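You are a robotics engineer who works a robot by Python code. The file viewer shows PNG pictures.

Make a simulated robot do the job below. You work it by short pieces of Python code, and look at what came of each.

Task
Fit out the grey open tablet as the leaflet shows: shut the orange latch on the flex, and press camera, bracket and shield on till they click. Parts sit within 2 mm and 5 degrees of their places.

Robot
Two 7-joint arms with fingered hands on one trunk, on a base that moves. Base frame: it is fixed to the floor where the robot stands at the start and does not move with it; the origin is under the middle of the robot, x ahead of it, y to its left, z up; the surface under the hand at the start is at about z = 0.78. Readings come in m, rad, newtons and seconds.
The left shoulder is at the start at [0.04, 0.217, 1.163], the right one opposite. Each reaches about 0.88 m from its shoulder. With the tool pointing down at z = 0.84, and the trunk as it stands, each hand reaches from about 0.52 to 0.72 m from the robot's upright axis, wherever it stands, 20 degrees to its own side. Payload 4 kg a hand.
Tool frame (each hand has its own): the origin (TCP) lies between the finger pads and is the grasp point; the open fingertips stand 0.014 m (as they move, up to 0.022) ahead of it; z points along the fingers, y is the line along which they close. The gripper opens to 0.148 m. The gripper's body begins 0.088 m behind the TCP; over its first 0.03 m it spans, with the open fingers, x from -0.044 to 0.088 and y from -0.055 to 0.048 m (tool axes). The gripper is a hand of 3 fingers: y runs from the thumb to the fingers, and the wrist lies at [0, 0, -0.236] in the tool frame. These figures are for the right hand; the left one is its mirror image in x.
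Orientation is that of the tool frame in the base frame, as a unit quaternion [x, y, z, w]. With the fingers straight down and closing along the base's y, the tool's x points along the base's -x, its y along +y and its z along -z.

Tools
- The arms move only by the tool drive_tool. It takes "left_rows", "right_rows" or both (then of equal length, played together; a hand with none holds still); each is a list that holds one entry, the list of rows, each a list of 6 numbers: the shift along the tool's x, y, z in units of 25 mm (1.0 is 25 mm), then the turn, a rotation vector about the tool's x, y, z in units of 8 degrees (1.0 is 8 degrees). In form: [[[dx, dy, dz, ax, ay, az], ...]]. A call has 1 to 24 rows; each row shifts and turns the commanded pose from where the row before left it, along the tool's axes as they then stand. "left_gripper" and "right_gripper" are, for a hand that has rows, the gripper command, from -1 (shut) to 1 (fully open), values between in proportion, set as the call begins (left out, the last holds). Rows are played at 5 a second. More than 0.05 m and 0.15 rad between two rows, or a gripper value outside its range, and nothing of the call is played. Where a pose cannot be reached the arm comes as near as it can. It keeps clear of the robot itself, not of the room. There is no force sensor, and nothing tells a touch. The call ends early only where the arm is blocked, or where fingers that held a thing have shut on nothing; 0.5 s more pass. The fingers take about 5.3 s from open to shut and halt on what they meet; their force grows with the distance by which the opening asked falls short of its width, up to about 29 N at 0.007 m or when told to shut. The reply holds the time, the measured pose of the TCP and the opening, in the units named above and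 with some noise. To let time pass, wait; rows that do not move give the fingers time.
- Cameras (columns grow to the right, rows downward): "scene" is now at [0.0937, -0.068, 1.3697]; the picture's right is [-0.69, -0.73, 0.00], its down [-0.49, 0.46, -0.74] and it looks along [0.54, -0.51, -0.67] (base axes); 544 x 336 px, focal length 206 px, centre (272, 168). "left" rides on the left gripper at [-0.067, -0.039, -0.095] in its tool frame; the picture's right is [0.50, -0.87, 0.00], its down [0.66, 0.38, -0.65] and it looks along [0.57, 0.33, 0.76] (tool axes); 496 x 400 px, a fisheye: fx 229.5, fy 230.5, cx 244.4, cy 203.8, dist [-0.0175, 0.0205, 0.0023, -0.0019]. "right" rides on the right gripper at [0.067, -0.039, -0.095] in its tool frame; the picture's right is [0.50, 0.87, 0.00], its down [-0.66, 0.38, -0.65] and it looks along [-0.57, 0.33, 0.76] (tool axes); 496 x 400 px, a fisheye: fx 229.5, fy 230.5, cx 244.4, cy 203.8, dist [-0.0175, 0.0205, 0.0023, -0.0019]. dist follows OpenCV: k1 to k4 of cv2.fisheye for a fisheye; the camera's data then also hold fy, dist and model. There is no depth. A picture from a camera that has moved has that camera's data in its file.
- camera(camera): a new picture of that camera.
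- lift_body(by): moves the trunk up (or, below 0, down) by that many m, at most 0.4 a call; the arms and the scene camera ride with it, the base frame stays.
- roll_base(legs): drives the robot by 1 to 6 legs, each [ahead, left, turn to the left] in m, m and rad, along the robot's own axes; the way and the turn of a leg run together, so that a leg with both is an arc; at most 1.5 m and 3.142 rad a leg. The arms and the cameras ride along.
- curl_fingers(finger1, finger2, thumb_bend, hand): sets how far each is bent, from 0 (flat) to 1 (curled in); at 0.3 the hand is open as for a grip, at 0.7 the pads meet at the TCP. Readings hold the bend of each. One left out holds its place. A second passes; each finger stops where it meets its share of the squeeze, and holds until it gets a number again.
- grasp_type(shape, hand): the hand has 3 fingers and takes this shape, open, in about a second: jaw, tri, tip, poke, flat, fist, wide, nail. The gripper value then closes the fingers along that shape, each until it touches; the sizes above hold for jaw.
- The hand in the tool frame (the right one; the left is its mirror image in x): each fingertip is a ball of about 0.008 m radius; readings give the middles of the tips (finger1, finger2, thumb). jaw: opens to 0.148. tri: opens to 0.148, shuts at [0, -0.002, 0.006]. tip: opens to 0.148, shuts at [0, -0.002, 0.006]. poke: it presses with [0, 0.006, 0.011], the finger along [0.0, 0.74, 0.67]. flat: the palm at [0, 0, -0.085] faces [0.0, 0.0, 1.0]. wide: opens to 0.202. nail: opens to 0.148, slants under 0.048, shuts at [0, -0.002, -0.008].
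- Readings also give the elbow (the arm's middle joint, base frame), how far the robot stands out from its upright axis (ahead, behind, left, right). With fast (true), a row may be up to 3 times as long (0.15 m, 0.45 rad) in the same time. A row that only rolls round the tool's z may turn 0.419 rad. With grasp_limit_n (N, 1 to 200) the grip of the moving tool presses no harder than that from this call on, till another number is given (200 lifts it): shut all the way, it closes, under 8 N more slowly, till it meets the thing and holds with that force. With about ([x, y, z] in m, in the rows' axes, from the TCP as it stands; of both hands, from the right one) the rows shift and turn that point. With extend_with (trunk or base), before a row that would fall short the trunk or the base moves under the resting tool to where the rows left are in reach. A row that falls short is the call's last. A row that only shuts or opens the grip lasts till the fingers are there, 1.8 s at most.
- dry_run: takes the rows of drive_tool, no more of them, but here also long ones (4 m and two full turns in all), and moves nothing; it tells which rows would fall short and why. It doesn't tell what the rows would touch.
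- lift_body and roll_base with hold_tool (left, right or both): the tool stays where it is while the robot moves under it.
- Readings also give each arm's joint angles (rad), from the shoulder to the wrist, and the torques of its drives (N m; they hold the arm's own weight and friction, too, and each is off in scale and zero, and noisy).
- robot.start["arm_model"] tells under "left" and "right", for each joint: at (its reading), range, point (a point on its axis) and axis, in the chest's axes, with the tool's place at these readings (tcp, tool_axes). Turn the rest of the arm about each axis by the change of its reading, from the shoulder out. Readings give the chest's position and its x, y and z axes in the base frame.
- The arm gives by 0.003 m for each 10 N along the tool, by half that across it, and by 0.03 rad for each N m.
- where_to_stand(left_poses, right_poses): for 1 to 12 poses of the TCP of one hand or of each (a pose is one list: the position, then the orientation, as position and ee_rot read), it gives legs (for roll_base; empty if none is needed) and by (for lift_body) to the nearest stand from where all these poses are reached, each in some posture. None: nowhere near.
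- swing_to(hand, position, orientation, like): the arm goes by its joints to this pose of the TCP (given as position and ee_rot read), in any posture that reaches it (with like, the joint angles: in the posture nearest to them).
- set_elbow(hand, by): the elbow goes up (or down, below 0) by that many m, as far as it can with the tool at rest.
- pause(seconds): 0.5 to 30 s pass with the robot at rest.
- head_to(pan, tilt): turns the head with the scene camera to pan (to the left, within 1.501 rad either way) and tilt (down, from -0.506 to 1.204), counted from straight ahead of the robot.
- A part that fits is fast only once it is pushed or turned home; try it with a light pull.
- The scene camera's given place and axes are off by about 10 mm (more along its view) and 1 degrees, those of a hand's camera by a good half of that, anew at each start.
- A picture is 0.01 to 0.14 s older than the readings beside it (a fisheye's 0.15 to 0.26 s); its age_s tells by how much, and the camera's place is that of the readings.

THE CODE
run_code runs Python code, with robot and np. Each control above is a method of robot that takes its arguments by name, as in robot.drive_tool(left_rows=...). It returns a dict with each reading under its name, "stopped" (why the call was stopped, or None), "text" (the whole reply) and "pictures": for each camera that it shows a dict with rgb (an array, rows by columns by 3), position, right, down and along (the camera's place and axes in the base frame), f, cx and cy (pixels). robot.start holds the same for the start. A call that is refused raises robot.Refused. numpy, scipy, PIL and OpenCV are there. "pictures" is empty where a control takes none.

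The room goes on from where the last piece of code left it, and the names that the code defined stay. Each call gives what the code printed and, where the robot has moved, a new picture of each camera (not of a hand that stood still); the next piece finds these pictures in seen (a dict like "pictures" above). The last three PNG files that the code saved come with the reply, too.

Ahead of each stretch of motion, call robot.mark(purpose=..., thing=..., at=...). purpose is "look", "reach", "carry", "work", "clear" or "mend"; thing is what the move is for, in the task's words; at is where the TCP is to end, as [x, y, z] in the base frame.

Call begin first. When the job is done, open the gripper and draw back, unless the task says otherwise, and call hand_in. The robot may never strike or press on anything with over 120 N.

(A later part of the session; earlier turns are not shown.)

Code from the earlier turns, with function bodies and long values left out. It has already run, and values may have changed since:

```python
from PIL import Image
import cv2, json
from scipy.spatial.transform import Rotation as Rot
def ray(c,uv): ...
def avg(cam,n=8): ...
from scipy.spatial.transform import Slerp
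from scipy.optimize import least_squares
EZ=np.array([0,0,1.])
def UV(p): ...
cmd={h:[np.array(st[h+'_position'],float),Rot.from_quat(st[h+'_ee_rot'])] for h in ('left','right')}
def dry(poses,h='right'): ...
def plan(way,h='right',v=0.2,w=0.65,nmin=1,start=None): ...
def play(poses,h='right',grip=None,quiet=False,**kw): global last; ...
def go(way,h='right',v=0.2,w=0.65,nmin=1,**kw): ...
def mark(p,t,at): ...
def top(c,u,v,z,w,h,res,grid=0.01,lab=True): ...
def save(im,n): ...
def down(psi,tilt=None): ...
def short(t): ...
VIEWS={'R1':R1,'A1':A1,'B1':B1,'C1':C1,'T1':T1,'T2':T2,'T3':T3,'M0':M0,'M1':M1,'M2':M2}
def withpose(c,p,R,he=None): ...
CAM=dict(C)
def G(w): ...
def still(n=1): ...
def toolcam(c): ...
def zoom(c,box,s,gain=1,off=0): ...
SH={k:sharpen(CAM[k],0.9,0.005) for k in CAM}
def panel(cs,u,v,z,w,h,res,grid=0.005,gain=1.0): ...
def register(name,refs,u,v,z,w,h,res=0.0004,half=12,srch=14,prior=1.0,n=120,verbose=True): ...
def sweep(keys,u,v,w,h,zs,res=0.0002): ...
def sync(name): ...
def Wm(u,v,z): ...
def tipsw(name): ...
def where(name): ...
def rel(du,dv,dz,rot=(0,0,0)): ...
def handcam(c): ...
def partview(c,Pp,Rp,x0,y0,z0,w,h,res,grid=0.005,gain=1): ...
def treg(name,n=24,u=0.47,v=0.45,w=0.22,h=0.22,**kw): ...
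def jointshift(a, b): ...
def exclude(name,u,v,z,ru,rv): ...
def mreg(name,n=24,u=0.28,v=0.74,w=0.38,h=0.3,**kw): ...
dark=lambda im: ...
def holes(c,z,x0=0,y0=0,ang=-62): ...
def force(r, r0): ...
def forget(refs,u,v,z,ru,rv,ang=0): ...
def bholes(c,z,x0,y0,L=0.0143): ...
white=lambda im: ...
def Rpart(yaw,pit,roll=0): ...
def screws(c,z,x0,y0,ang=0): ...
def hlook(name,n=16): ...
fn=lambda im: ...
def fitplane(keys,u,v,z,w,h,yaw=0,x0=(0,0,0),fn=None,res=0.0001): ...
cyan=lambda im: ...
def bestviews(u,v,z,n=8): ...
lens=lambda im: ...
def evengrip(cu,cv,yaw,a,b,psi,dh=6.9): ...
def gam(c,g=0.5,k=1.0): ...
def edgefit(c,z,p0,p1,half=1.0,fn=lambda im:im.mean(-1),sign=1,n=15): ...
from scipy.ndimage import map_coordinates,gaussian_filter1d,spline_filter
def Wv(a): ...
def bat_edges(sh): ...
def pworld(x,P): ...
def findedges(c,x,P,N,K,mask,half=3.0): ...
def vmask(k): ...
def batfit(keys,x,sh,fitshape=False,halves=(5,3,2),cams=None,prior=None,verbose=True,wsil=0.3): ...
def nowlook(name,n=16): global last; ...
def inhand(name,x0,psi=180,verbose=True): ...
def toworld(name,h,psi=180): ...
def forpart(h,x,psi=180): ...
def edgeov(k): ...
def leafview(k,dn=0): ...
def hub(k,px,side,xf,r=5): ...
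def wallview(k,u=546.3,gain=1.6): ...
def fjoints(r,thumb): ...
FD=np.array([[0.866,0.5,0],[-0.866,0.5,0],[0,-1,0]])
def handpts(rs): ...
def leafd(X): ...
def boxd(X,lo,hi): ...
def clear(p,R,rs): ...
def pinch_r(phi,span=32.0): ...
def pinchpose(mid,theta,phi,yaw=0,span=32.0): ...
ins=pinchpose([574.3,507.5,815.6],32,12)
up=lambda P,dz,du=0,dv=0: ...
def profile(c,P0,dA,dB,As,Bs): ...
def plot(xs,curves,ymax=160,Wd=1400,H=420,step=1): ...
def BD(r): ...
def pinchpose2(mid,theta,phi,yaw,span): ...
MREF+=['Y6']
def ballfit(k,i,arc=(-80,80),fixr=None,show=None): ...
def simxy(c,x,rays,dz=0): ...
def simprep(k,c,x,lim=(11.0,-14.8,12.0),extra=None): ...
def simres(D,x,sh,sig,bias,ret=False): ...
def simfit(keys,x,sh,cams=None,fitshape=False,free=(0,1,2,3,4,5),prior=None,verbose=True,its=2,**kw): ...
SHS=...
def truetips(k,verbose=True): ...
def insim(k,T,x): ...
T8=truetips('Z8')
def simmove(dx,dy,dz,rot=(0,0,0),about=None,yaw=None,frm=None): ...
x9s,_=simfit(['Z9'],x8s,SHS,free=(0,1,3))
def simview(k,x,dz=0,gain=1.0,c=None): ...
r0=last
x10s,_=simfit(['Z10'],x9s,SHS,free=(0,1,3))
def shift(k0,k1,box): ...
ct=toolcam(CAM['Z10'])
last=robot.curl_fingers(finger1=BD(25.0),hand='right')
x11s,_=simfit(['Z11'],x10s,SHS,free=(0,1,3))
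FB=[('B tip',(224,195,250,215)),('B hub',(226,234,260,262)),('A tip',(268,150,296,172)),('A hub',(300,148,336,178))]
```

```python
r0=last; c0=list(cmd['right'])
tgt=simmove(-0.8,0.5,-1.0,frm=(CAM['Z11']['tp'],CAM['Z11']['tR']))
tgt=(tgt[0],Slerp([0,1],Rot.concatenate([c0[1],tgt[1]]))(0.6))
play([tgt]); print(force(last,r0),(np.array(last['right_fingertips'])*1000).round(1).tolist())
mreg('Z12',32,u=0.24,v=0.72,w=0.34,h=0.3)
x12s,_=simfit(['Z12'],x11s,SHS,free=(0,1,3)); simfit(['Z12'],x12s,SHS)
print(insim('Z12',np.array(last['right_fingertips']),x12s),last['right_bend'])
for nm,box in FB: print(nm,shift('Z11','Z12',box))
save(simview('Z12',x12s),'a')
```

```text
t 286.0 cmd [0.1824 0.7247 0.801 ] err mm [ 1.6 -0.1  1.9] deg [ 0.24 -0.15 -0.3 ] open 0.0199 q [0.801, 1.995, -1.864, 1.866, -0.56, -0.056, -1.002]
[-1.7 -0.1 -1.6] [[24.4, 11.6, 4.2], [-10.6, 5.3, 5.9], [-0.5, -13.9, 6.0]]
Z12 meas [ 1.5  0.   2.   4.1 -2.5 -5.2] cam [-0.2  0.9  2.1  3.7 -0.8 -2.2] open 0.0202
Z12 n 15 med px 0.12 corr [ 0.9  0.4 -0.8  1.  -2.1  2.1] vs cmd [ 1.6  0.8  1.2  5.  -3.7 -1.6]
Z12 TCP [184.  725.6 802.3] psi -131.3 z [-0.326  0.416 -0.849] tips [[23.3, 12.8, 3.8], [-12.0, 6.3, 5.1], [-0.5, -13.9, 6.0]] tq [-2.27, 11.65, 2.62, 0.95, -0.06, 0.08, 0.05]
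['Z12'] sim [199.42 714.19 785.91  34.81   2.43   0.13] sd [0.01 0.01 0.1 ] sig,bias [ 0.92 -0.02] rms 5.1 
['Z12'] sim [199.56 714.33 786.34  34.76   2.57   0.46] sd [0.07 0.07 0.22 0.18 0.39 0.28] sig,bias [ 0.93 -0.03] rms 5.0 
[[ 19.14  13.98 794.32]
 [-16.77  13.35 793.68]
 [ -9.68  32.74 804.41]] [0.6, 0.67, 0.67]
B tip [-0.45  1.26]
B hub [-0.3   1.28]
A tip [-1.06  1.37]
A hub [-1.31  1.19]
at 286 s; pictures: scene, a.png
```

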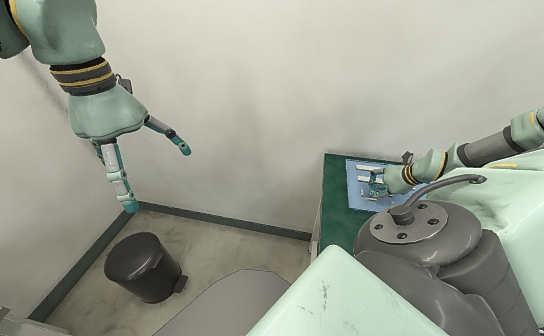

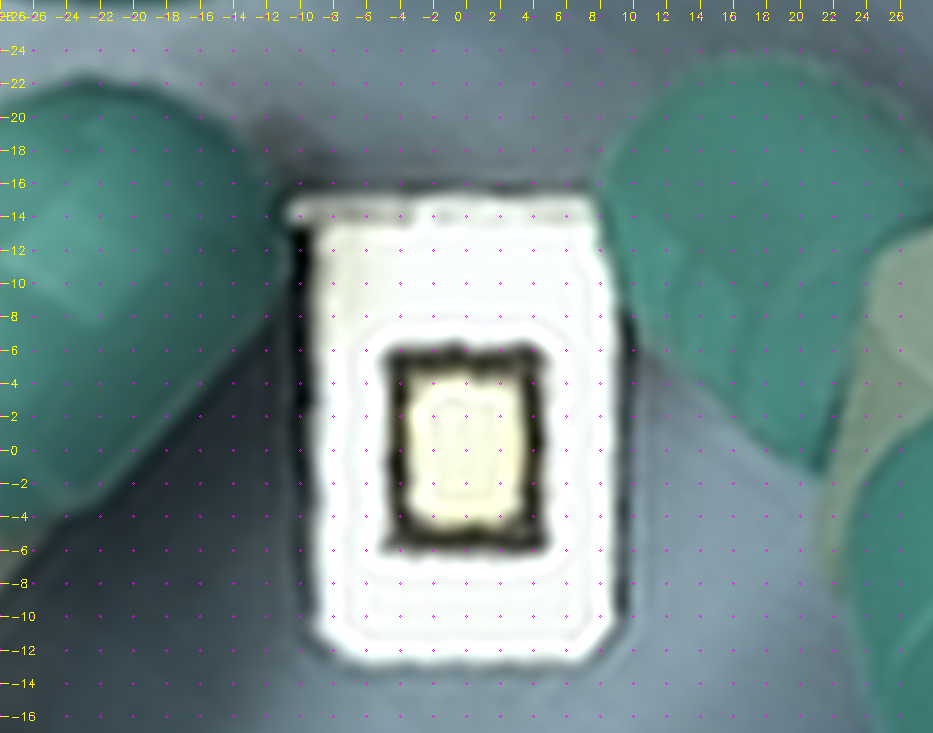

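```python
last=robot.curl_fingers(finger1=BD(19.0),hand='right')
mreg('Z13',32,u=0.24,v=0.72,w=0.34,h=0.3)
x13s,_=simfit(['Z13'],x12s,SHS,free=(0,1,3)); simfit(['Z13'],x13s,SHS)
print(insim('Z13',np.array(last['right_fingertips']),x13s),last['right_bend'])
for nm,box in FB: print(nm,shift('Z12','Z13',box))
save(simview('Z13',x13s),'a')
```

```text
Z13 meas [ 1.6 -0.5  2.2  4.1 -2.5 -5.2] cam [-0.1  0.3  2.2  3.  -0.5 -1.9] open 0.0186
Z13 n 15 med px 0.14 corr [ 0.8  0.3 -0.8  1.1 -2.3  2.5] vs cmd [ 1.6  0.2  1.4  4.7 -3.8 -1. ]
Z13 TCP [184.  724.9 802.4] psi -131.3 z [-0.326  0.415 -0.849] tips [[22.4, 11.6, 5.1], [-11.3, 6.4, 5.3], [-0.1, -13.3, 5.9]] tq [-1.16, 11.17, 2.86, 0.63, -0.08, 0.07, 0.0]
['Z13'] sim [199.46 714.23 785.91  34.7    2.43   0.13] sd [0.01 0.01 0.11] sig,bias [ 0.92 -0.05] rms 5.3 
['Z13'] sim [199.71 714.49 786.68  34.8    2.21   0.4 ] sd [0.07 0.07 0.22 0.18 0.41 0.28] sig,bias [ 0.93 -0.06] rms 5.0 
[[ 17.49  14.99 793.92]
 [-16.54  12.92 793.68]
 [ -9.69  31.7  804.36]] [0.61, 0.68, 0.67]
B tip [ 0.14 -0.79]
B hub [-0.01 -1.17]
A tip [-2.56 -0.61]
A hub [-3.43 -0.06]
at 288 s; pictures: scene, a.png
```

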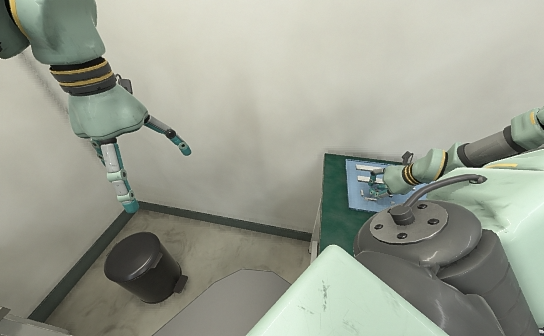

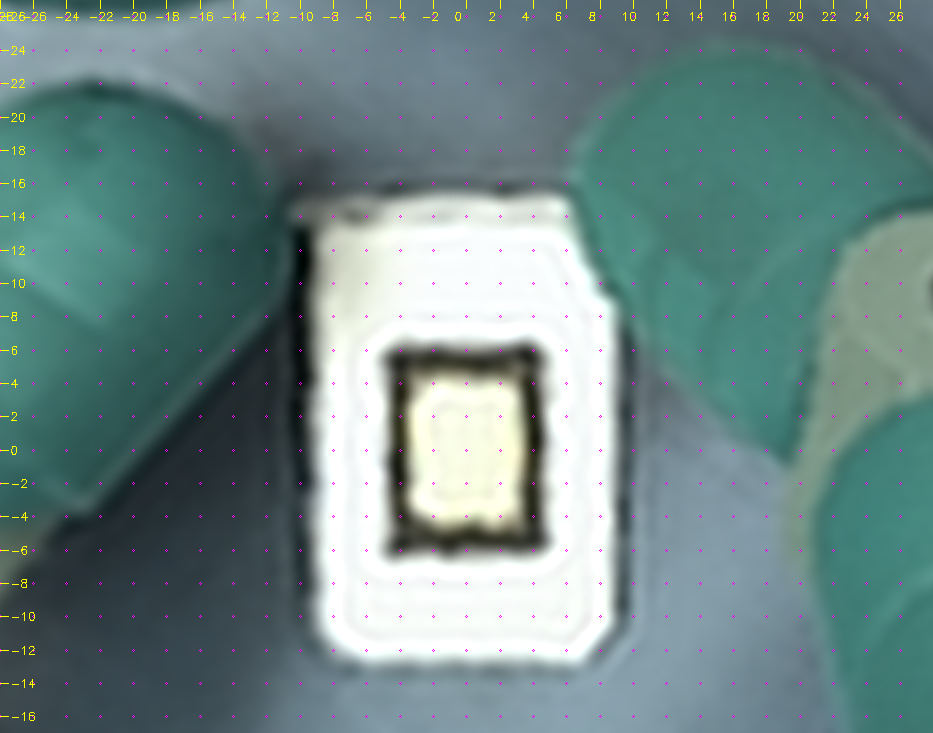

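```python
last=robot.pause(seconds=0.7)
mreg('Z14',32,u=0.24,v=0.72,w=0.34,h=0.3)
x14s,_=simfit(['Z14'],x13s,SHS,free=(0,1,3)); simfit(['Z14'],x14s,SHS)
print(insim('Z14',np.array(last['right_fingertips']),x14s),last['right_bend'])
FB=[('B tip',(224,195,250,215)),('B hub',(226,234,260,262)),('A tip',(264,150,292,172)),('A hub',(295,148,332,178))]
for nm,box in FB: print(nm,shift('Z13','Z14',box))
save(simview('Z14',x14s),'a')
```

```text
Z14 meas [ 1.6 -0.5  2.2  4.1 -2.5 -5.2] cam [-0.1  0.3  2.2  3.  -0.3 -1.9] open 0.0186
Z14 n 16 med px 0.15 corr [ 0.8  0.4 -0.8  0.9 -2.3  1.6] vs cmd [ 1.6  0.3  1.4  4.5 -3.7 -1.9]
Z14 TCP [184.  725.  802.5] psi -131.3 z [-0.326  0.415 -0.849] tips [[22.4, 11.6, 5.1], [-11.3, 6.4, 5.3], [-0.1, -13.3, 5.9]] tq [-1.96, 11.31, 3.18, 0.13, -0.11, 0.05, -0.03]
['Z14'] sim [199.46 714.33 785.91  34.62   2.43   0.13] sd [0.01 0.01 0.11] sig,bias [ 0.93 -0.05] rms 5.3 
['Z14'] sim [199.72 714.6  786.72  34.73   2.19   0.3 ] sd [0.07 0.07 0.22 0.18 0.41 0.28] sig,bias [ 0.94 -0.06] rms 5.0 
[[ 17.49  15.01 793.92]
 [-16.54  12.91 793.69]
 [ -9.7   31.7  804.37]] [0.61, 0.68, 0.67]
B tip [0.02 0.02]
B hub [-0.    0.01]
A tip [-0.    0.01]
A hub [ 0.02 -0.01]
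at 289 s; pictures: scene, a.png
```

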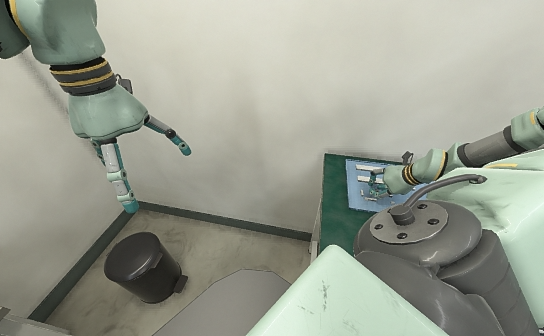

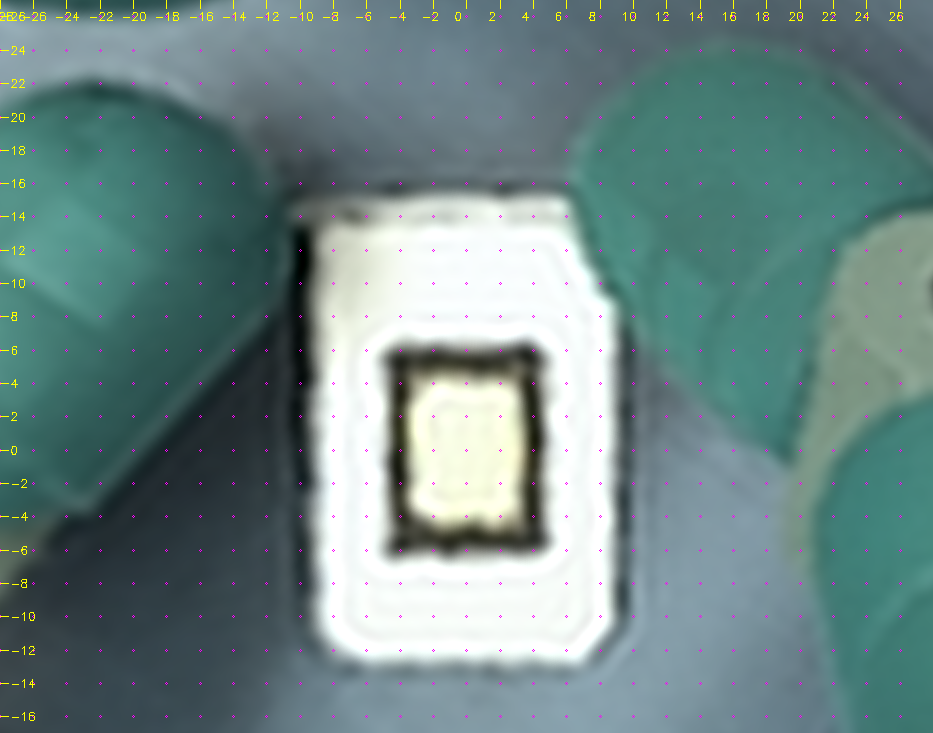

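```python
play([rel(0,0,0.5)],grasp_limit_n=10)
print((np.array(last['right_fingertips'])*1000).round(1).tolist())
last=robot.curl_fingers(finger1=BD(16.0),hand='right')
mreg('Z15',32,u=0.24,v=0.72,w=0.34,h=0.3)
x15s,_=simfit(['Z15'],x14s,SHS,free=(0,1,3)); simfit(['Z15'],x15s,SHS)
print(insim('Z15',np.array(last['right_fingertips']),x15s),last['right_bend'])
for nm,box in FB: print(nm,shift('Z14','Z15',box))
save(simview('Z15',x15s),'a')
```

```text
t 289.8 cmd [0.1824 0.7247 0.8015] err mm [1.7 0.4 0.3] deg [ 0.14 -0.09 -0.32] open 0.0185 q [0.796, 1.997, -1.861, 1.868, -0.559, -0.058, -1.0]
[[21.7, 12.5, 5.3], [-11.3, 7.2, 5.0], [-0.1, -13.3, 5.9]]
Z15 meas [ 2.1 -0.   0.2  4.4 -2.  -6.1] cam [ 0.1  0.6  1.9  3.2 -1.1 -2.1] open 0.0153
Z15 n 17 med px 0.13 corr [ 0.7  0.2 -0.   1.  -2.4  2.1] vs cmd [ 1.8  0.4  1.   4.8 -4.  -2. ]
Z15 TCP [184.2 725.2 802.5] psi -131.3 z [-0.326  0.416 -0.849] tips [[19.8, 9.8, 6.6], [-11.3, 5.9, 5.8], [-0.1, -13.3, 5.9]] tq [-1.33, 11.55, 2.99, 0.8, -0.11, 0.11, 0.04]
['Z15'] sim [198.39 714.04 785.91  34.04   2.43   0.13] sd [0.01 0.01 0.13] sig,bias [0.93 0.07] rms 7.0 
['Z15'] sim [198.88 714.57 787.42  35.01   0.    -0.29] sd [0.07 0.07 0.21 0.19 0.41 0.28] sig,bias [0.91 0.02] rms 5.9 
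[[ 15.68  16.54 793.47]
 [-15.47  13.04 793.6 ]
 [ -8.69  31.21 804.46]] [0.62, 0.67, 0.67]
B tip [-0.66 -0.04]
B hub [-0.65 -0.16]
A tip [-5.84  1.81]
A hub [-7.48  2.26]
at 291 s; pictures: scene, right, a.png
```

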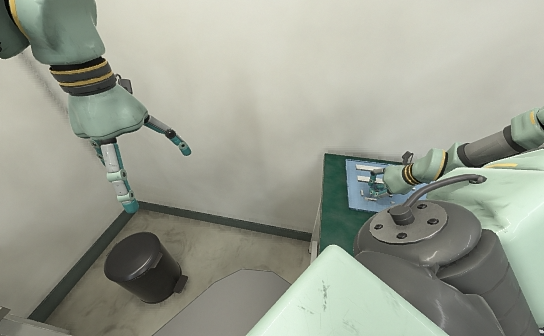

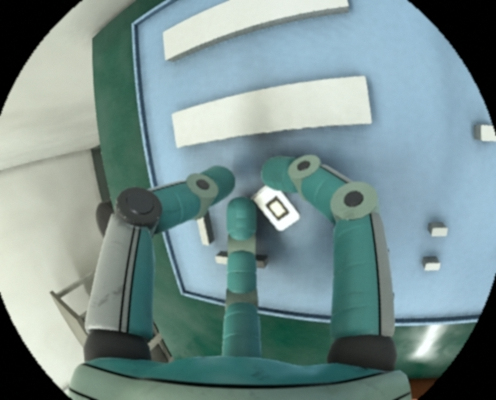

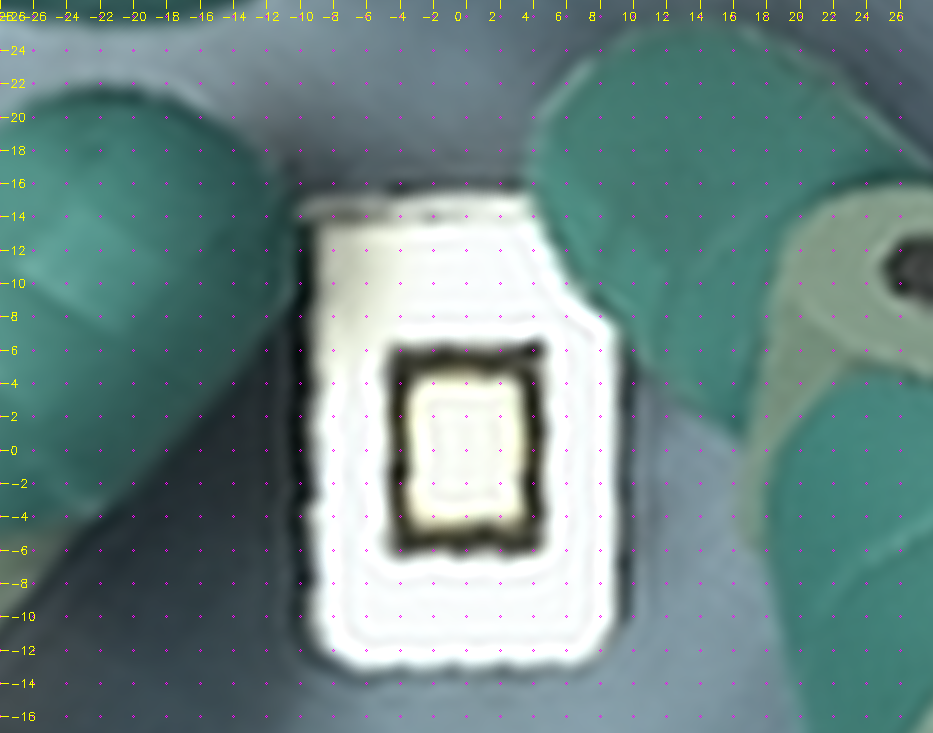

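```python
mark('carry','SIM tray',Wm(577,515,824))
def hcam(k): return withpose(CAM[k],np.zeros(3),RH)
RH=Rpart(-34.7,0,0)*CAM['Z15']['tR']
def tohand(k,x):
    c=CAM[k]; Rr=RH*c['tR'].inv(); p=Rr.apply(Wm(*x[:3])-c['tp']); Rp=Rr*Rpart(*x[3:6])
    return np.r_[UV(p)*1000,least_squares(lambda a:(Rpart(*a).inv()*Rp).as_rotvec(),[0,0,0]).x]
s15,_=simfit(['Z15'],tohand('Z15',[198.88,714.57,787.42,35.0,0,-0.3]),SHS,cams=[hcam('Z15')])
play([rel(1,0.2,2.5),rel(1.5,0.3,7)])
hlook('Z16',32); s16,_=simfit(['Z16'],s15,SHS,cams=[hcam('Z16')])
FB=[('B tip',(224,195,250,215)),('B hub',(226,234,260,262)),('A tip',(258,150,286,172)),('A hub',(288,150,324,180))]
for nm,box in FB: print(nm,shift('Z15','Z16',box))
save(simview('Z16',s15,c=withpose(SH['Z16'],np.zeros(3),RH)),'a')
```

```text
['Z15'] sim [  6.   -17.05 -15.12   0.31   0.    -0.29] sd [0.1  0.02 0.21 0.19 0.41 0.28] sig,bias [0.91 0.02] rms 5.9 
t 292.2 cmd [0.1839 0.725  0.8085] err mm [ 1.1 -0.1 -1.3] deg [ 0.08  0.   -0.13] open 0.0149 q [0.785, 2.009, -1.847, 1.874, -0.56, -0.047, -1.002]
Z16 meas [ 1.2  0.1 -0.9  1.4  0.1 -2.3] cam [-0.2 -0.1  0.9 -0.3  2.  -2.3] open 0.0149
Z16 TCP [184.4 725.  808.5] psi -131.6 z [-0.33   0.412 -0.849] tips [[18.8, 10.7, 5.5], [-12.7, 6.8, 6.6], [-0.1, -13.3, 5.9]] tq [-1.37, 13.86, 4.26, -0.61, -0.12, -0.35, 0.01]
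['Z16'] sim [  5.5  -17.01 -21.08   0.57   2.39  -0.09] sd [0.15 0.03 0.32 0.24 0.58 0.36] sig,bias [ 0.91 -0.05] rms 6.2 
B tip [1.38 1.19]
B hub [0.89 1.49]
A tip [-0.31  3.12]
A hub [-0.97  2.81]
at 293 s; pictures: scene, right, a.png
```

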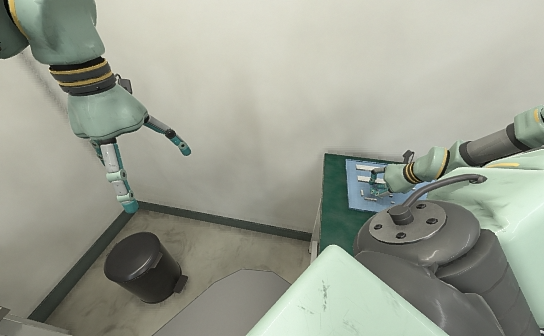

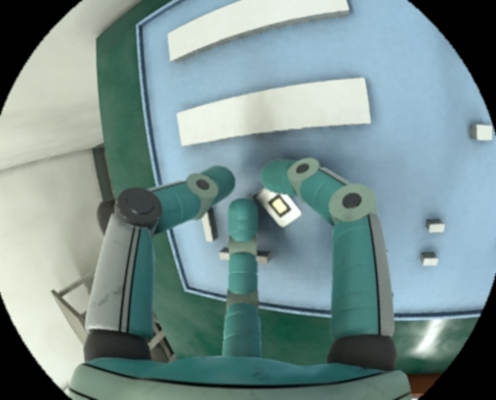

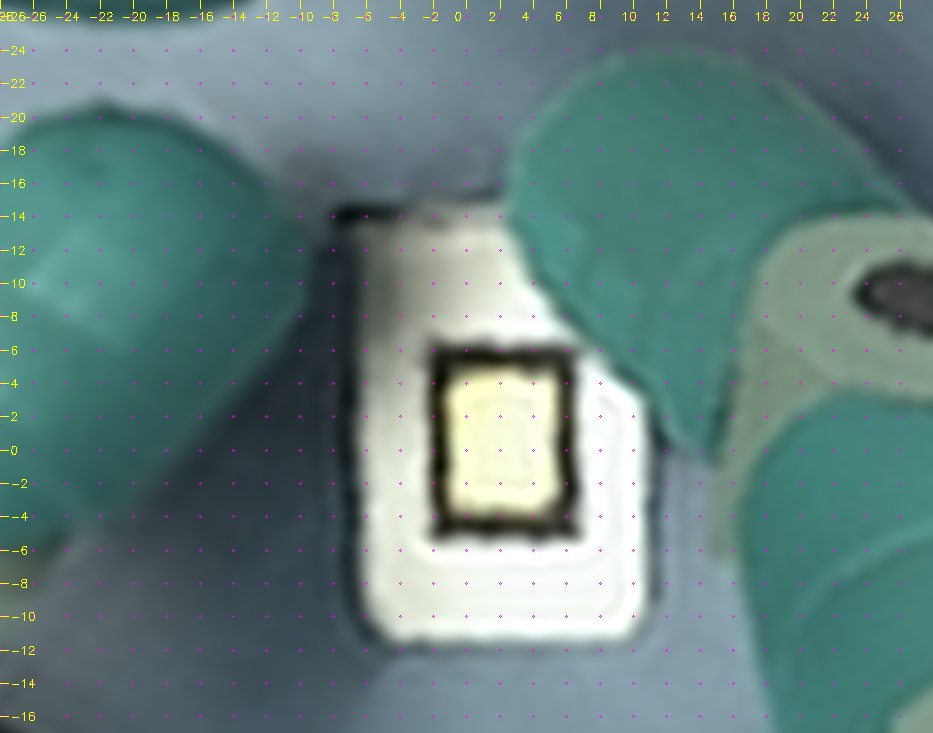

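```python
print('shield',sweep(['Q16','Y5','Y1','K14'],0.4794,0.4847,0.016,0.014,np.arange(0.809,0.816,0.0001),0.0001),sweep(['Q16','Y5'],0.4794,0.4847,0.016,0.014,np.arange(0.809,0.816,0.0001),0.0001))
register('Z16',MREF,0.24,0.72,0.789,0.34,0.3,res=0.0003,half=12,srch=14,n=300); where('Z16')
x16s,_=simfit(['Z16'],x15s,SHS,free=(0,1,3)); simfit(['Z16'],x16s,SHS)
for k in CAM:
    c=CAM[k]
    if 'rd' in c and 'tp' in c:
        t=tipsw(k)
        if t[:,2].min()<795.5 and k[0] not in 'XY':
            e=UV(c['tp']-VIEWS[k]['cmd'][0])*1000
            print(k,(UV(c['tp'])*1000).round(1),'tips z',t[:,2].round(1),'vs cmd',e.round(1),'open',c['rd']['right_opening'],'tq',c['rd']['right_joint torques'][:4])
for (u,v,ks) in [(0.225,0.70,['V1','U2','X1','Z8']),(0.215,0.66,['V1','U1','X1','Z8']),(0.165,0.735,['V1','U2','Z8']),(0.27,0.725,['U6','W1','Z8'])]:
    zs=np.arange(0.780,0.790,0.0002); o=[]
    for z in zs:
        ims=[top(CAM[k],u,v,z,0.016,0.016,0.0002,0).astype(np.float32).mean(-1) for k in ks]; ims=[cv2.GaussianBlur(a,(0,0),2)-cv2.GaussianBlur(a,(0,0),6) for a in ims]; ims=[(a[8:-8,8:-8]-a[8:-8,8:-8].mean())/(a[8:-8,8:-8].std()+1e-6) for a in ims]
        o.append(np.mean([(a*b).mean() for i,a in enumerate(ims) for b in ims[i+1:]]))
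    print(u,v,zs[np.argmax(o)].round(4),np.max(o).round(2))
```

```text
shield (np.float64(0.8131), np.float64(0.352)) (np.float64(0.8132), np.float64(0.47))
Z16 n 16 med px 0.11 corr [-0.2 -0.2 -0.6  0.5 -1.8  2. ] vs cmd [ 0.3 -0.2 -0.7  1.1 -0.7 -0.3]
Z16 TCP [184.2 724.8 807.9] psi -131.4 z [-0.329  0.412 -0.85 ] tips [[18.8, 10.7, 5.5], [-12.7, 6.8, 6.6], [-0.1, -13.3, 5.9]] tq [-1.37, 13.86, 4.26, -0.61, -0.12, -0.35, 0.01]
['Z16'] sim [198.11 713.64 785.91  35.28   2.43   0.13] sd [0.01 0.01 0.15] sig,bias [ 0.91 -0.03] rms 6.3 
['Z16'] sim [198.39 713.93 786.76  35.36   2.32   0.19] sd [0.1  0.11 0.32 0.24 0.58 0.36] sig,bias [ 0.91 -0.05] rms 6.2 
Q2 [382.1 652.4 787.1] tips z [795.3 795.5 795.7] vs cmd [-0.7  0.8 -0.4] open 0.0313 tq [-4.13, 15.12, 2.17, -2.0]
Q5 [383.2 651.4 786.3] tips z [794.8 794.4 794.3] vs cmd [-0.3  0.4  0.5] open 0.0294 tq [-3.47, 14.34, 2.54, -2.28]
Q6 [383.6 652.1 785.1] tips z [793.6 793.2 793.1] vs cmd [0.1 1.1 0.6] open 0.0294 tq [-4.24, 14.15, 2.65, -2.04]
Q7 [384.1 651.6 784.4] tips z [792.9 792.5 793.6] vs cmd [0.7 1.  0.9] open 0.0293 tq [-4.27, 13.19, 2.05, -1.62]
Q8 [383.2 651.1 784.2] tips z [792.1 792.8 792.3] vs cmd [0.2 0.4 0.4] open 0.0203 tq [-4.35, 14.42, 2.41, -2.24]
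K2 [385.4 744.5 788.3] tips z [795.3 796.2 795.3] vs cmd [-0.2 -0.5  0.6] open 0.0 tq [-1.7, 13.42, 2.02, -2.27]
K3 [401.2 790.9 787.9] tips z [795.2 795.8 794.9] vs cmd [ 0.2  0.9 -2.1] open 0.0 tq [-0.09, 17.34, 0.73, -4.34]
K4 [394.8 777.5 786.9] tips z [794.2 794.8 793.9] vs cmd [-0.9 -1.  -1. ] open 0.0 tq [-0.41, 17.18, 1.64, -4.08]
K6 [382.8 751.4 785.2] tips z [793.5 793.3 792.8] vs cmd [ 0.  -0.1  0.5] open 0.0262 tq [-1.66, 14.23, 2.8, -2.67]
K7 [382.5 751.4 784.7] tips z [794.5 793.9 794.3] vs cmd [-0.5 -0.1  0.6] open 0.0186 tq [-1.85, 14.98, 1.75, -2.57]
U3 [139.3 650.3 787.9] tips z [795.6 794.7 795. ] vs cmd [-0.2 -0.5  1.6] open 0.0 tq [4.19, 17.01, 1.98, -0.31]
U4 [153.8 650.5 786.2] tips z [793.  793.5 794.2] vs cmd [-1.2 -0.3  2.2] open 0.0 tq [2.68, 17.14, 0.99, -0.07]
U6 [195.5 658.4 784.5] tips z [791.9 792.5 792.7] vs cmd [-0.1 -0.6  0.2] open 0.0238 tq [2.34, 19.41, 2.1, -0.5]
V2 [125.  713.9 784.1] tips z [792.5 792.5 792.1] vs cmd [ 0.   0.2 -0.3] open 0.018 tq [6.27, 15.66, 2.29, -0.69]
V3 [123.8 714.1 785.9] tips z [793.8 793.7 794.3] vs cmd [-1.2  0.4  1.5] open 0.0116 tq [5.91, 15.05, 1.62, -1.24]
W2 [259.8 695.8 785.3] tips z [794.4 793.4 793. ] vs cmd [ 0.1 -0.   1. ] open 0.0175 tq [5.08, 13.29, -2.24, -1.56]
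W3 [259.1 695.6 784.2] tips z [792.  793.6 792.7] vs cmd [-0.6 -0.2  1.4] open 0.0121 tq [5.1, 13.62, -2.78, -1.1]
Z9 [184.6 724.6 803.5] tips z [793.9 794.  805.5] vs cmd [ 2.4 -0.2  1.1] open 0.0221 tq [-1.22, 11.54, 2.47, 0.1]
Z10 [184.4 725.2 802.8] tips z [793.7 793.3 804.7] vs cmd [4.  0.1 3. ] open 0.0216 tq [-1.41, 9.08, 2.86, 0.97]
Z11 [183.3 724.8 802. ] tips z [794.4 793.4 804.2] vs cmd [ 2.9 -0.3  2.2] open 0.0206 tq [-1.64, 9.84, 3.55, 0.85]
Z12 [184.  725.6 802.3] tips z [794.3 793.7 804.4] vs cmd [1.6 0.8 1.2] open 0.0202 tq [-2.27, 11.65, 2.62, 0.95]
Z13 [184.  724.9 802.4] tips z [793.9 793.7 804.4] vs cmd [1.6 0.2 1.4] open 0.0186 tq [-1.16, 11.17, 2.86, 0.63]
Z14 [184.  725.  802.5] tips z [793.9 793.7 804.4] vs cmd [1.6 0.3 1.4] open 0.0186 tq [-1.96, 11.31, 3.18, 0.13]
Z15 [184.2 725.2 802.5] tips z [793.5 793.6 804.5] vs cmd [1.8 0.4 1. ] open 0.0153 tq [-1.33, 11.55, 2.99, 0.8]
0.225 0.7 0.7842 0.27
0.215 0.66 0.7836 0.36
0.165 0.735 0.7822 0.13
0.27 0.725 0.7832 0.19
at 293 s; pictures: none, as the robot has not moved
```

```python
for k in ['Q12','Q13','Q14','Q15','K12','K13','W7','Z2','Z3','Z3b','Z4','V6','V3']:
    c=CAM[k]; print(k,(UV(c['tp'])*1000).round(1),tipsw(k).round(1).tolist(),'vs cmd',(UV(c['tp']-VIEWS[k]['cmd'][0])*1000).round(1),c['rd']['right_opening'])
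save(np.hstack([zoom(SH[k],np.array(b),7,1.4,0) for k,b in [('Z16',[190,140,300,250]),('W8',[190,140,300,250])]]),'a')
lf=avg('left',8); Image.fromarray(np.clip(lf['rgbf'],0,255).astype(np.uint8)).resize((992,800)).save('b.png')
```

```text
Q12 [479.  484.7 810.4] [[463.9, 475.0, 818.2], [478.8, 502.7, 818.2], [495.3, 475.7, 818.3]] vs cmd [-0.3  0.   0.3] 0.0204
Q13 [479.1 485.  810. ] [[462.6, 474.0, 818.3], [478.8, 506.2, 817.9], [497.6, 475.1, 818.7]] vs cmd [-0.2  0.3 -0.1] 0.0269
Q14 [480.  484.7 811.9] [[471.9, 480.1, 819.6], [479.3, 494.7, 819.8], [487.9, 480.8, 820.1]] vs cmd [0.6 0.  2.8] 0.0032
Q15 [479.8 484.9 811.6] [[471.1, 479.9, 821.0], [479.4, 493.9, 821.1], [487.9, 480.6, 820.9]] vs cmd [0.7 0.2 5.7] 0.0039
K12 [531.6 454.3 812. ] [[511.7, 443.6, 820.4], [531.7, 474.4, 820.1], [549.9, 443.6, 820.5]] vs cmd [0.2 0.5 0.7] 0.0267
K13 [532.8 448.4 811.4] [[523.9, 443.9, 820.5], [532.3, 457.7, 819.9], [541.6, 443.4, 820.3]] vs cmd [0.9 0.9 5.4] 0.0051
W7 [312.3 506.6 811.2] [[314.1, 498.4, 820.6], [304.1, 510.2, 820.1], [320.3, 512.2, 820.3]] vs cmd [ 0.4 -0.7  4.4] 0.0039
Z2 [403.6 378.7 825.3] [[425.7, 363.8, 822.7], [381.8, 363.0, 822.7], [404.2, 415.0, 815.4]] vs cmd [-0.1 -0.2  0.6] 0.0508
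Z3 [402.9 377.8 825. ] [[425.0, 363.0, 822.1], [381.2, 362.7, 822.0], [403.4, 416.1, 816.5]] vs cmd [-0.7  0.2  0.7] 0.0513
Z3b [403.1 377.6 825. ] [[425.3, 362.9, 822.0], [382.3, 363.0, 822.3], [403.3, 415.9, 816.3]] vs cmd [-1.   0.2  0.5] 0.0515
Z4 [403.2 376.1 825.1] [[425.4, 364.1, 822.0], [382.7, 362.5, 821.2], [402.6, 418.6, 816.4]] vs cmd [-0.9 -1.2  0.6] 0.0443
V6 [308.2 466.  812.1] [[309.5, 452.8, 820.2], [297.0, 473.4, 820.1], [320.3, 473.8, 820.5]] vs cmd [-0.2  0.1 -0.9] 0.0115
V3 [123.8 714.1 785.9] [[122.8, 699.2, 793.8], [113.4, 721.5, 793.7], [136.9, 720.1, 794.3]] vs cmd [-1.2  0.4  1.5] 0.0116
at 293 s; pictures: a.png, b.png
```

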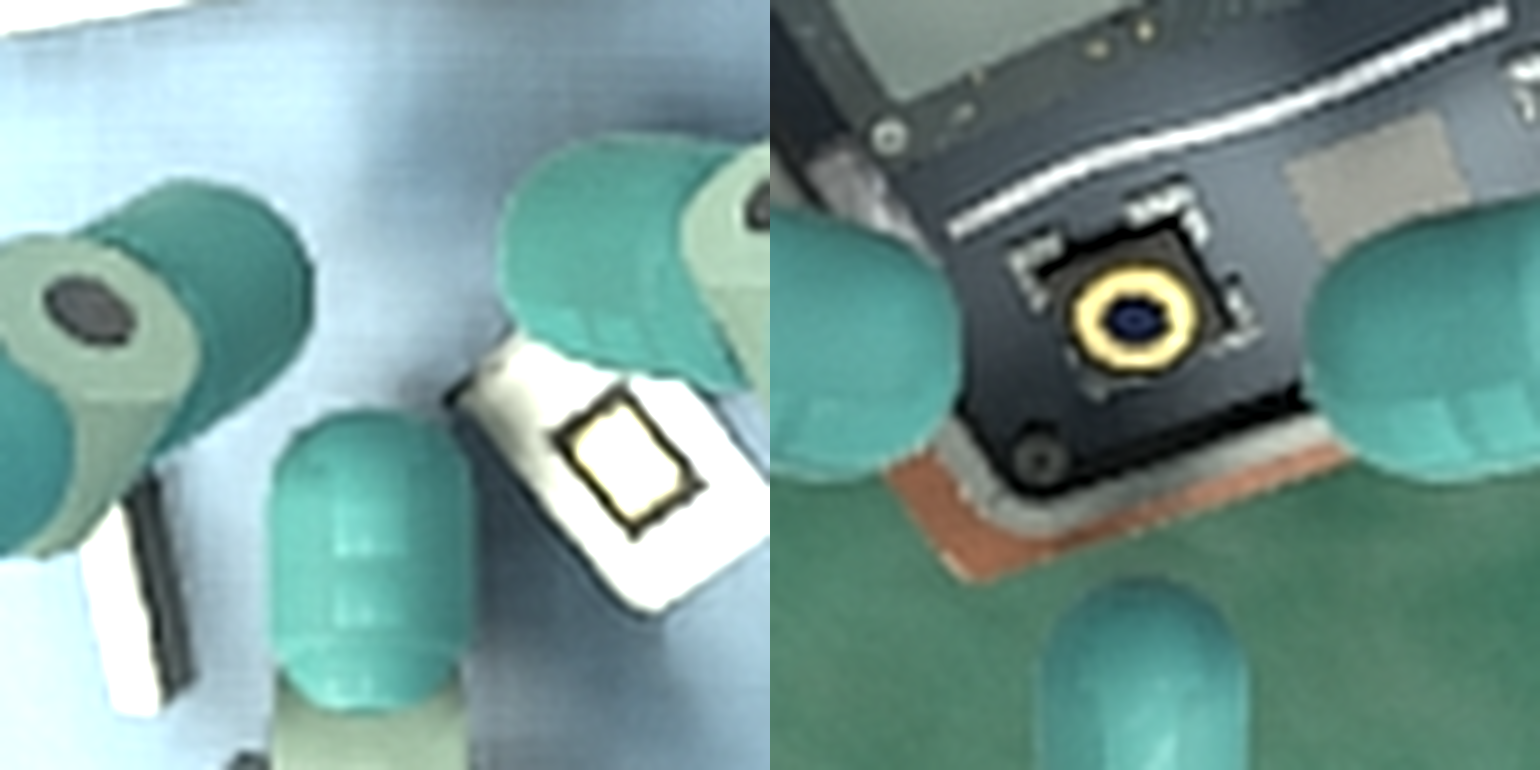

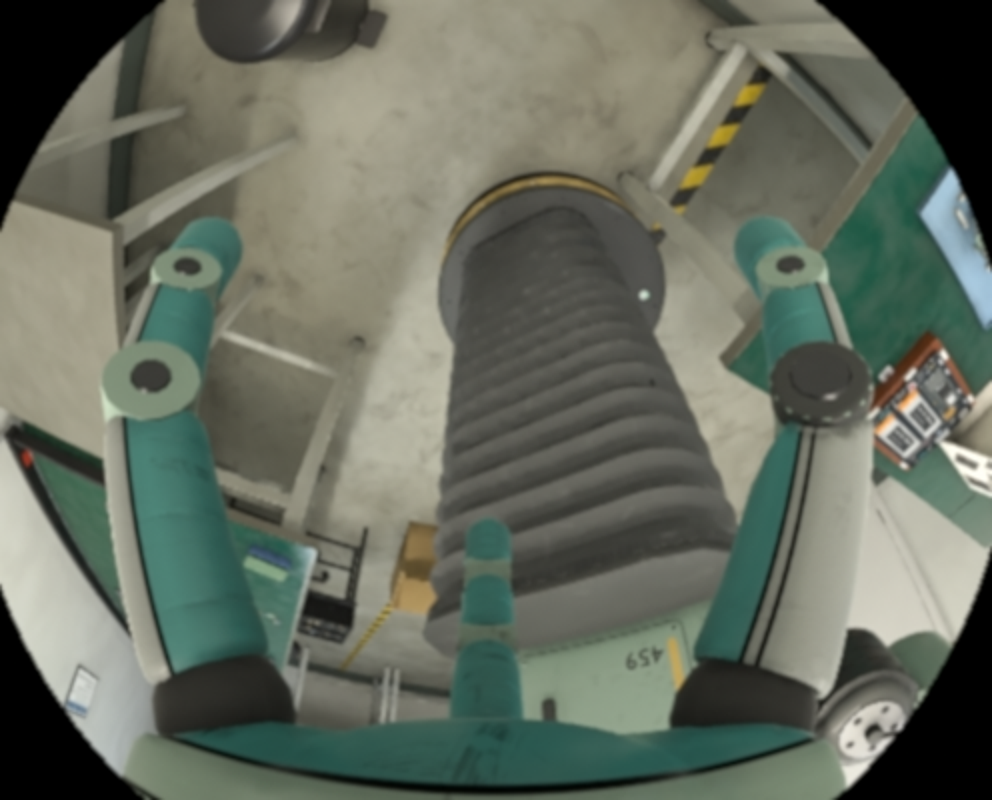

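```python
def tabd(X):
    q=np.maximum(X[:,:2]-[541.4,522.7],0); dxy=np.maximum(np.hypot(*q.T)-5,0)
    return np.hypot(dxy,np.maximum(X[:,2]-812.5,0))
def clear2(p,R,rs):
    P,Rd,nm=handpts(rs); X=UV(p+R.apply(P/1000))*1000
    a=leafd(X)-Rd; b=np.minimum(np.minimum(tabd(X),boxd(X,[548,460,780],[554,482,809.6])),boxd(X,[507,528,780],[534,535,809.6]))-Rd
    f=boxd(X,[285,355,780],[555,535.5,805.0])-Rd
    return round(a.min(),1),nm[a.argmin()],round(b.min(),1),nm[b.argmin()],round(f.min(),1),nm[f.argmin()]
def pose3(mid,theta,phi,pair,yaw=0,span=32):
    rA,rB=pinch_r(phi,span); iA,iB=pair; m=(rA*FD[iA]+rB*FD[iB])/2+[0,0,5.8]
    R=Rot.from_rotvec(EZ*np.radians(yaw))*down(90+120*iA+phi,(0,-theta,0)); return Wm(*mid)-R.apply(m/1000),R
print('fixture top',sweep(['Z6','K14','P2'],0.551,0.50,0.012,0.03,np.arange(0.800,0.809,0.0002)))
for k in ['Z6','K14','P2','P3','K9']:
    print(k,[ (z,edgefit(SH[k],z,(555,500),(555,520),3.5,fn=lambda im:im[...,0]-im[...,1],sign=1)[0][0]) for z in (803,805.6)])
for pair in [(0,1),(1,2)]:
  for phi in (6,9,12,15):
    for th in (25,30,35):
        rA,rB=pinch_r(phi); rs=[10,10,10]; rs[pair[0]]=rA; rs[pair[1]]=rB
        p,R=pose3([574.0,507,811.3],th,phi,pair)
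        dep=max([-9]+[d for d in np.arange(-1,26,0.5) if clear2(*pose3([571.9-d,507,811.3],th,phi,pair),rs)[2]>0])
        dep2=max([-9]+[d for d in np.arange(-1,26,0.5) if clear2(*pose3([571.9-d,507,811.3],th,phi,pair),rs)[4]>0])
        print(pair,phi,th,*clear2(p,R,rs)[:2],'depth',dep,clear2(*pose3([571.9-dep-1,507,811.3],th,phi,pair),rs)[3],'fixture',dep2,'cam',(UV(p+R.apply([0.067,-0.039,-0.095]))*1000).round())
```

```text
fixture top (np.float64(0.807), np.float64(0.291))
Z6 [(803, np.float64(554.49)), (805.6, np.float64(555.66))]
K14 [(803, np.float64(555.21)), (805.6, np.float64(555.07))]
P2 [(803, np.float64(555.27)), (805.6, np.float64(555.8))]
P3 [(803, np.float64(555.39)), (805.6, np.float64(555.85))]
K9 [(803, np.float64(555.61)), (805.6, np.float64(555.02))]
(0, 1) 6 25 -2.0 f2.0 depth 7.0 f0.2 fixture 11.0 cam [581. 448. 926.]
(0, 1) 6 30 1.7 f2.0 depth 5.5 f0.2 fixture 11.0 cam [571. 448. 926.]
(0, 1) 6 35 4.5 f2.0 depth 3.5 f0.2 fixture 9.5 cam [561. 448. 925.]
(0, 1) 9 25 0.4 palm-88 depth 7.5 f0.2 fixture 11.0 cam [583. 453. 927.]
(0, 1) 9 30 5.1 f2.0 depth 6.5 f0.2 fixture 10.0 cam [573. 453. 927.]
(0, 1) 9 35 8.1 f2.0 depth 4.5 f0.2 fixture 8.5 cam [563. 453. 927.]
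(0, 1) 12 25 0.8 palm-88 depth 8.5 f0.2 fixture 10.5 cam [586. 457. 928.]
(0, 1) 12 30 8.5 f2.0 depth 7.0 f0.2 fixture 9.5 cam [575. 457. 928.]
(0, 1) 12 35 11.8 f2.0 depth 6.0 f0.2 fixture 7.0 cam [565. 457. 928.]
(0, 1) 15 25 2.0 palm-88 depth 9.0 f1.2 fixture 10.0 cam [587. 462. 929.]
(0, 1) 15 30 11.0 palm-88 depth 8.0 f1.2 fixture 8.5 cam [577. 462. 929.]
(0, 1) 15 35 15.6 f2.0 depth 6.5 f0.2 fixture 4.5 cam [567. 462. 929.]
(1, 2) 6 25 -2.0 f0.0 depth 7.0 f1.2 fixture 11.5 cam [568. 582. 920.]
(1, 2) 6 30 1.6 f0.0 depth 5.5 f1.2 fixture 11.5 cam [558. 582. 919.]
(1, 2) 6 35 4.5 f0.0 depth 3.5 f1.2 fixture 11.5 cam [549. 582. 917.]
(1, 2) 9 25 0.4 palm-88 depth 7.5 f1.2 fixture 11.5 cam [564. 585. 918.]
(1, 2) 9 30 5.1 f0.0 depth 6.5 f1.2 fixture 11.5 cam [555. 585. 917.]
(1, 2) 9 35 8.1 f0.0 depth 4.5 f1.2 fixture 11.5 cam [546. 585. 914.]
(1, 2) 12 25 0.8 palm-88 depth 8.5 f1.2 fixture 11.5 cam [560. 588. 916.]
(1, 2) 12 30 8.5 f0.0 depth 7.0 f1.2 fixture 11.5 cam [551. 588. 914.]
(1, 2) 12 35 11.8 f0.0 depth 6.0 f1.2 fixture 11.0 cam [542. 588. 912.]
(1, 2) 15 25 2.0 palm-88 depth 9.0 f1.2 fixture 11.5 cam [555. 591. 914.]
(1, 2) 15 30 11.0 palm-88 depth 8.0 f1.2 fixture 11.5 cam [547. 591. 912.]
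(1, 2) 15 35 15.6 f0.0 depth 6.5 f1.2 fixture 11.0 cam [538. 591. 909.]
at 293 s; pictures: none, as the robot has not moved
```

```python
sync('Z16')
mark('mend','SIM tray',Wm(193.2,712.5,784.3))
print(short(dry([(Wm(193.2,712.5,820),down(246)),(Wm(193.2,712.5,784),down(246)),(Wm(139,702,793),down(211)),(Wm(139,702,820),down(211)),pose3([144,714,795.5],30,12,(0,1),yaw=90),up(pose3([144,714,795.5],30,12,(0,1),yaw=90),60),up(ins,30,-100),ins])))
go([(Wm(193.2,712.5,820),down(246))],v=0.1,grasp_limit_n=12)
last=robot.grasp_type(shape='nail',hand='right')
play(plan([(Wm(193.2,712.5,812),down(246))],nmin=18)+plan([(Wm(193.2,712.5,792),down(246))],nmin=5,start=(Wm(193.2,712.5,812),down(246))),grip=G(0.030))
mreg('Z17',32,u=0.24,v=0.72,w=0.34,h=0.3)
x17s,_=simfit(['Z17'],x16s,SHS,free=(0,1,3)); simfit(['Z17'],x17s,SHS)
print(insim('Z17',np.array(last['right_fingertips']),x17s))
save(panel(['V1','X7','Z17'],0.146,0.70,0.7916,0.03,0.04,0.00008),'b')
```

```text
every row is in reach
t 294.5 cmd [0.1932 0.7125 0.82  ] err mm [-0.4 -0.9  0.7] deg [ 0.11 -0.01 -0.31] open 0.0149 q [-0.22, 2.054, -1.031, 1.726, -0.803, 0.478, -0.99]
t 302.8 cmd [0.1932 0.7125 0.792 ] err mm [ 0.  -0.   0.1] deg [ 0.11 -0.01 -0.31] open 0.0299 q [-0.288, 1.991, -0.984, 1.689, -0.829, 0.44, -0.951]
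Z17 meas [-0.   0.1  0.2  2.  -0.2 -5.4] cam [-0.2  1.1  0.6 -0.2 -0.6 -4.9] open 0.0299
Z17 n 29 med px 0.14 corr [ 0.7  0.  -1.  -0.3  1.2 -1.6] vs cmd [ 0.6  0.7 -0.6  0.6  0.8 -6.8]
Z17 TCP [193.8 713.2 791.4] psi -114.4 z [-0.001  0.001 -1.   ] tips [[19.3, 11.6, -7.6], [-19.6, 10.9, -7.8], [0.3, -22.6, -7.6]] tq [4.39, 19.33, 2.02, -1.94, -0.1, -0.11, -0.02]
['Z17'] sim [198.66 714.25 785.91  34.83   2.43   0.13] sd [0.02 0.02 0.18] sig,bias [ 0.96 -0.09] rms 3.8 
['Z17'] sim [198.65 714.34 786.03  34.67   2.62   1.04] sd [0.04 0.25 0.33 0.2  0.29 0.39] sig,bias [ 0.97 -0.08] rms 3.7 
[[ 17.92   1.77 798.97]
 [-15.86 -17.54 799.16]
 [-15.91  21.43 799.  ]]
at 303 s; pictures: scene, right, b.png
```

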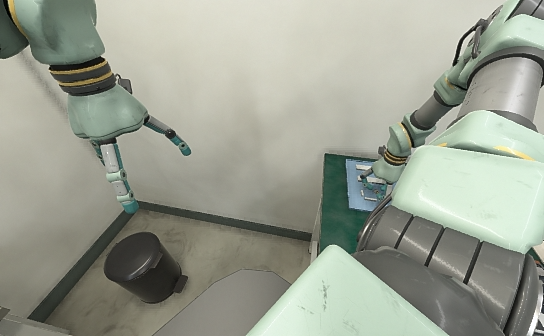

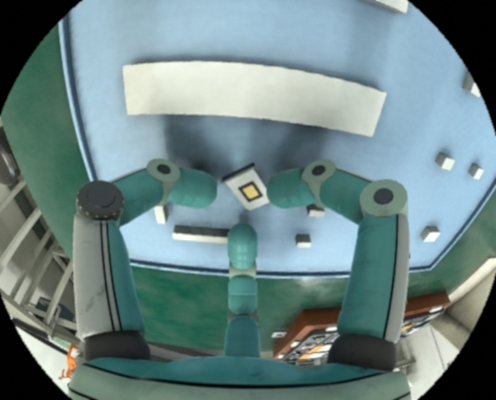

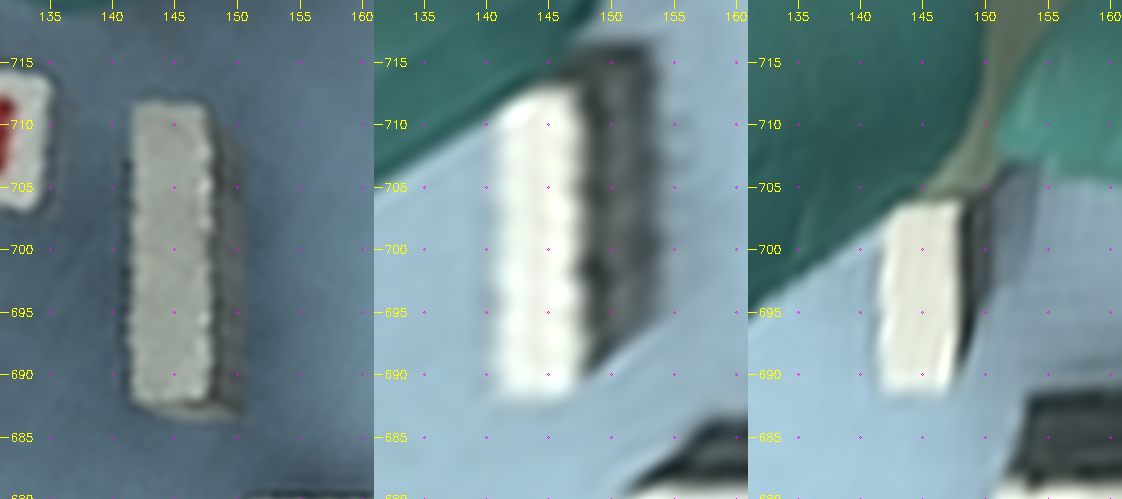

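```python
sync('Z17'); r0=last
go([(Wm(193.7,713.1,784.2),down(246))],v=0.02,nmin=2)
mreg('Z18',24,u=0.24,v=0.72,w=0.34,h=0.3); print(force(last,r0))
x18s,_=simfit(['Z18'],x17s,SHS,free=(0,1,3)); simfit(['Z18'],x18s,SHS)
print(insim('Z18',np.array(last['right_fingertips']),x18s))
```

```text
t 304.1 cmd [0.1937 0.7131 0.7842] err mm [ 0.9 -0.4  1.2] deg [-0.01 -0.11  0.16] open 0.0299 q [-0.304, 1.976, -0.97, 1.679, -0.841, 0.435, -0.948]
Z18 meas [ 0.9 -0.8  0.7  0.   0.   2.8] cam [-2.5  1.   1.   0.1  2.9  2.2] open 0.0299
Z18 n 26 med px 0.13 corr [ 0.9  0.1 -0.4 -0.3 -0.7 -2.1] vs cmd [ 0.1  0.2  0.4 -0.3  0.7  0.4]
Z18 TCP [193.8 713.3 784.6] psi -114.0 z [-0.001 -0.    -1.   ] tips [[19.3, 11.6, -7.6], [-19.6, 10.9, -7.8], [0.3, -22.6, -7.6]] tq [3.64, 18.45, 2.08, -1.72, -0.16, -0.22, 0.04]
[-0.1 -0.   2.4]
['Z18'] sim [198.73 714.44 785.91  35.06   2.43   0.13] sd [0.02 0.02 0.17] sig,bias [ 0.96 -0.1 ] rms 4.1 
['Z18'] sim [198.71 714.57 786.06  34.91   2.95   0.16] sd [0.04 0.26 0.32 0.19 0.25 0.37] sig,bias [ 0.97 -0.09] rms 4.0 
[[ 17.83   1.85 792.21]
 [-15.88 -17.57 792.44]
 [-16.05  21.4  792.24]]
at 305 s; pictures: scene, right
```

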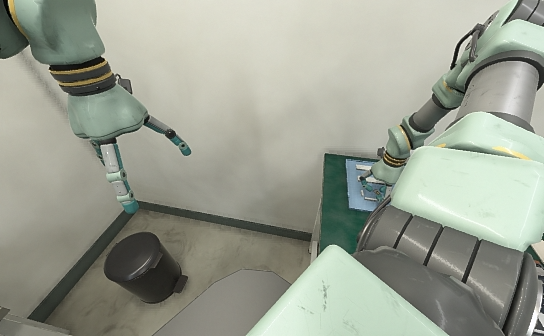

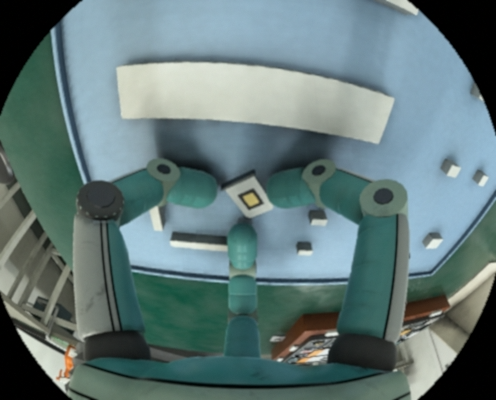

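```python
play([rel(0,0,-1.0)]); print(force(last,r0),(np.array(last['right_fingertips'])*1000).round(1).tolist())
play(still(1),grip=G(0.008),grasp_limit_n=5)
mreg('Z19',24,u=0.24,v=0.72,w=0.34,h=0.3); print(force(last,r0))
save(simview('Z19',x18s,gain=1.2),'a')
x19s,_=simfit(['Z19'],x18s,SHS,its=3)
print(insim('Z19',np.array(last['right_fingertips']),x19s))
```

```text
t 304.8 cmd [0.1937 0.7131 0.7832] err mm [ 0.2 -0.8  0.6] deg [0.   0.   0.16] open 0.0299 q [-0.305, 1.976, -0.969, 1.679, -0.841, 0.433, -0.946]
[-0.3  0.4  1.1] [[19.3, 11.6, -7.6], [-19.6, 10.9, -7.8], [0.3, -22.6, -7.6]]
t 305.8 cmd [0.1937 0.7131 0.7832] err mm [ 0.  -0.3  1.9] deg [0.   0.   0.16] open 0.0151 q [-0.305, 1.976, -0.969, 1.681, -0.841, 0.433, -0.946]
Z19 meas [-0.2 -0.7  0.1  0.   0.   2.8] cam [-1.3  0.9  2.5 -1.7  0.9  3.3] open 0.0139
Z19 n 19 med px 0.12 corr [-0.2 -0.1 -0.2 -0.2 -0.2 -2.3] vs cmd [-0.9 -0.   1.1 -1.   0.3  0.7]
Z19 TCP [192.8 713.1 784.3] psi -114.0 z [-0.    -0.001 -1.   ] tips [[8.8, 5.2, -11.0], [-10.2, 6.2, -10.6], [0.0, -13.4, -9.6]] tq [3.48, 19.27, 1.92, -1.45, -0.19, -0.15, 0.07]
[-0.5  1.5 -0.7]
['Z19'] sim [198.49 740.67 825.93  32.89  73.79  53.55] sd [ 35773.31 181523.38 177940.72  86568.38  59375.23  73544.29] sig,bias [0.18 0.  ] rms 0.1 
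[[ -9.57 -19.58 795.27]
 [-24.93 -30.81 794.89]
 [-27.11  -8.82 793.88]]
at 307 s; pictures: scene, right, a.png
```

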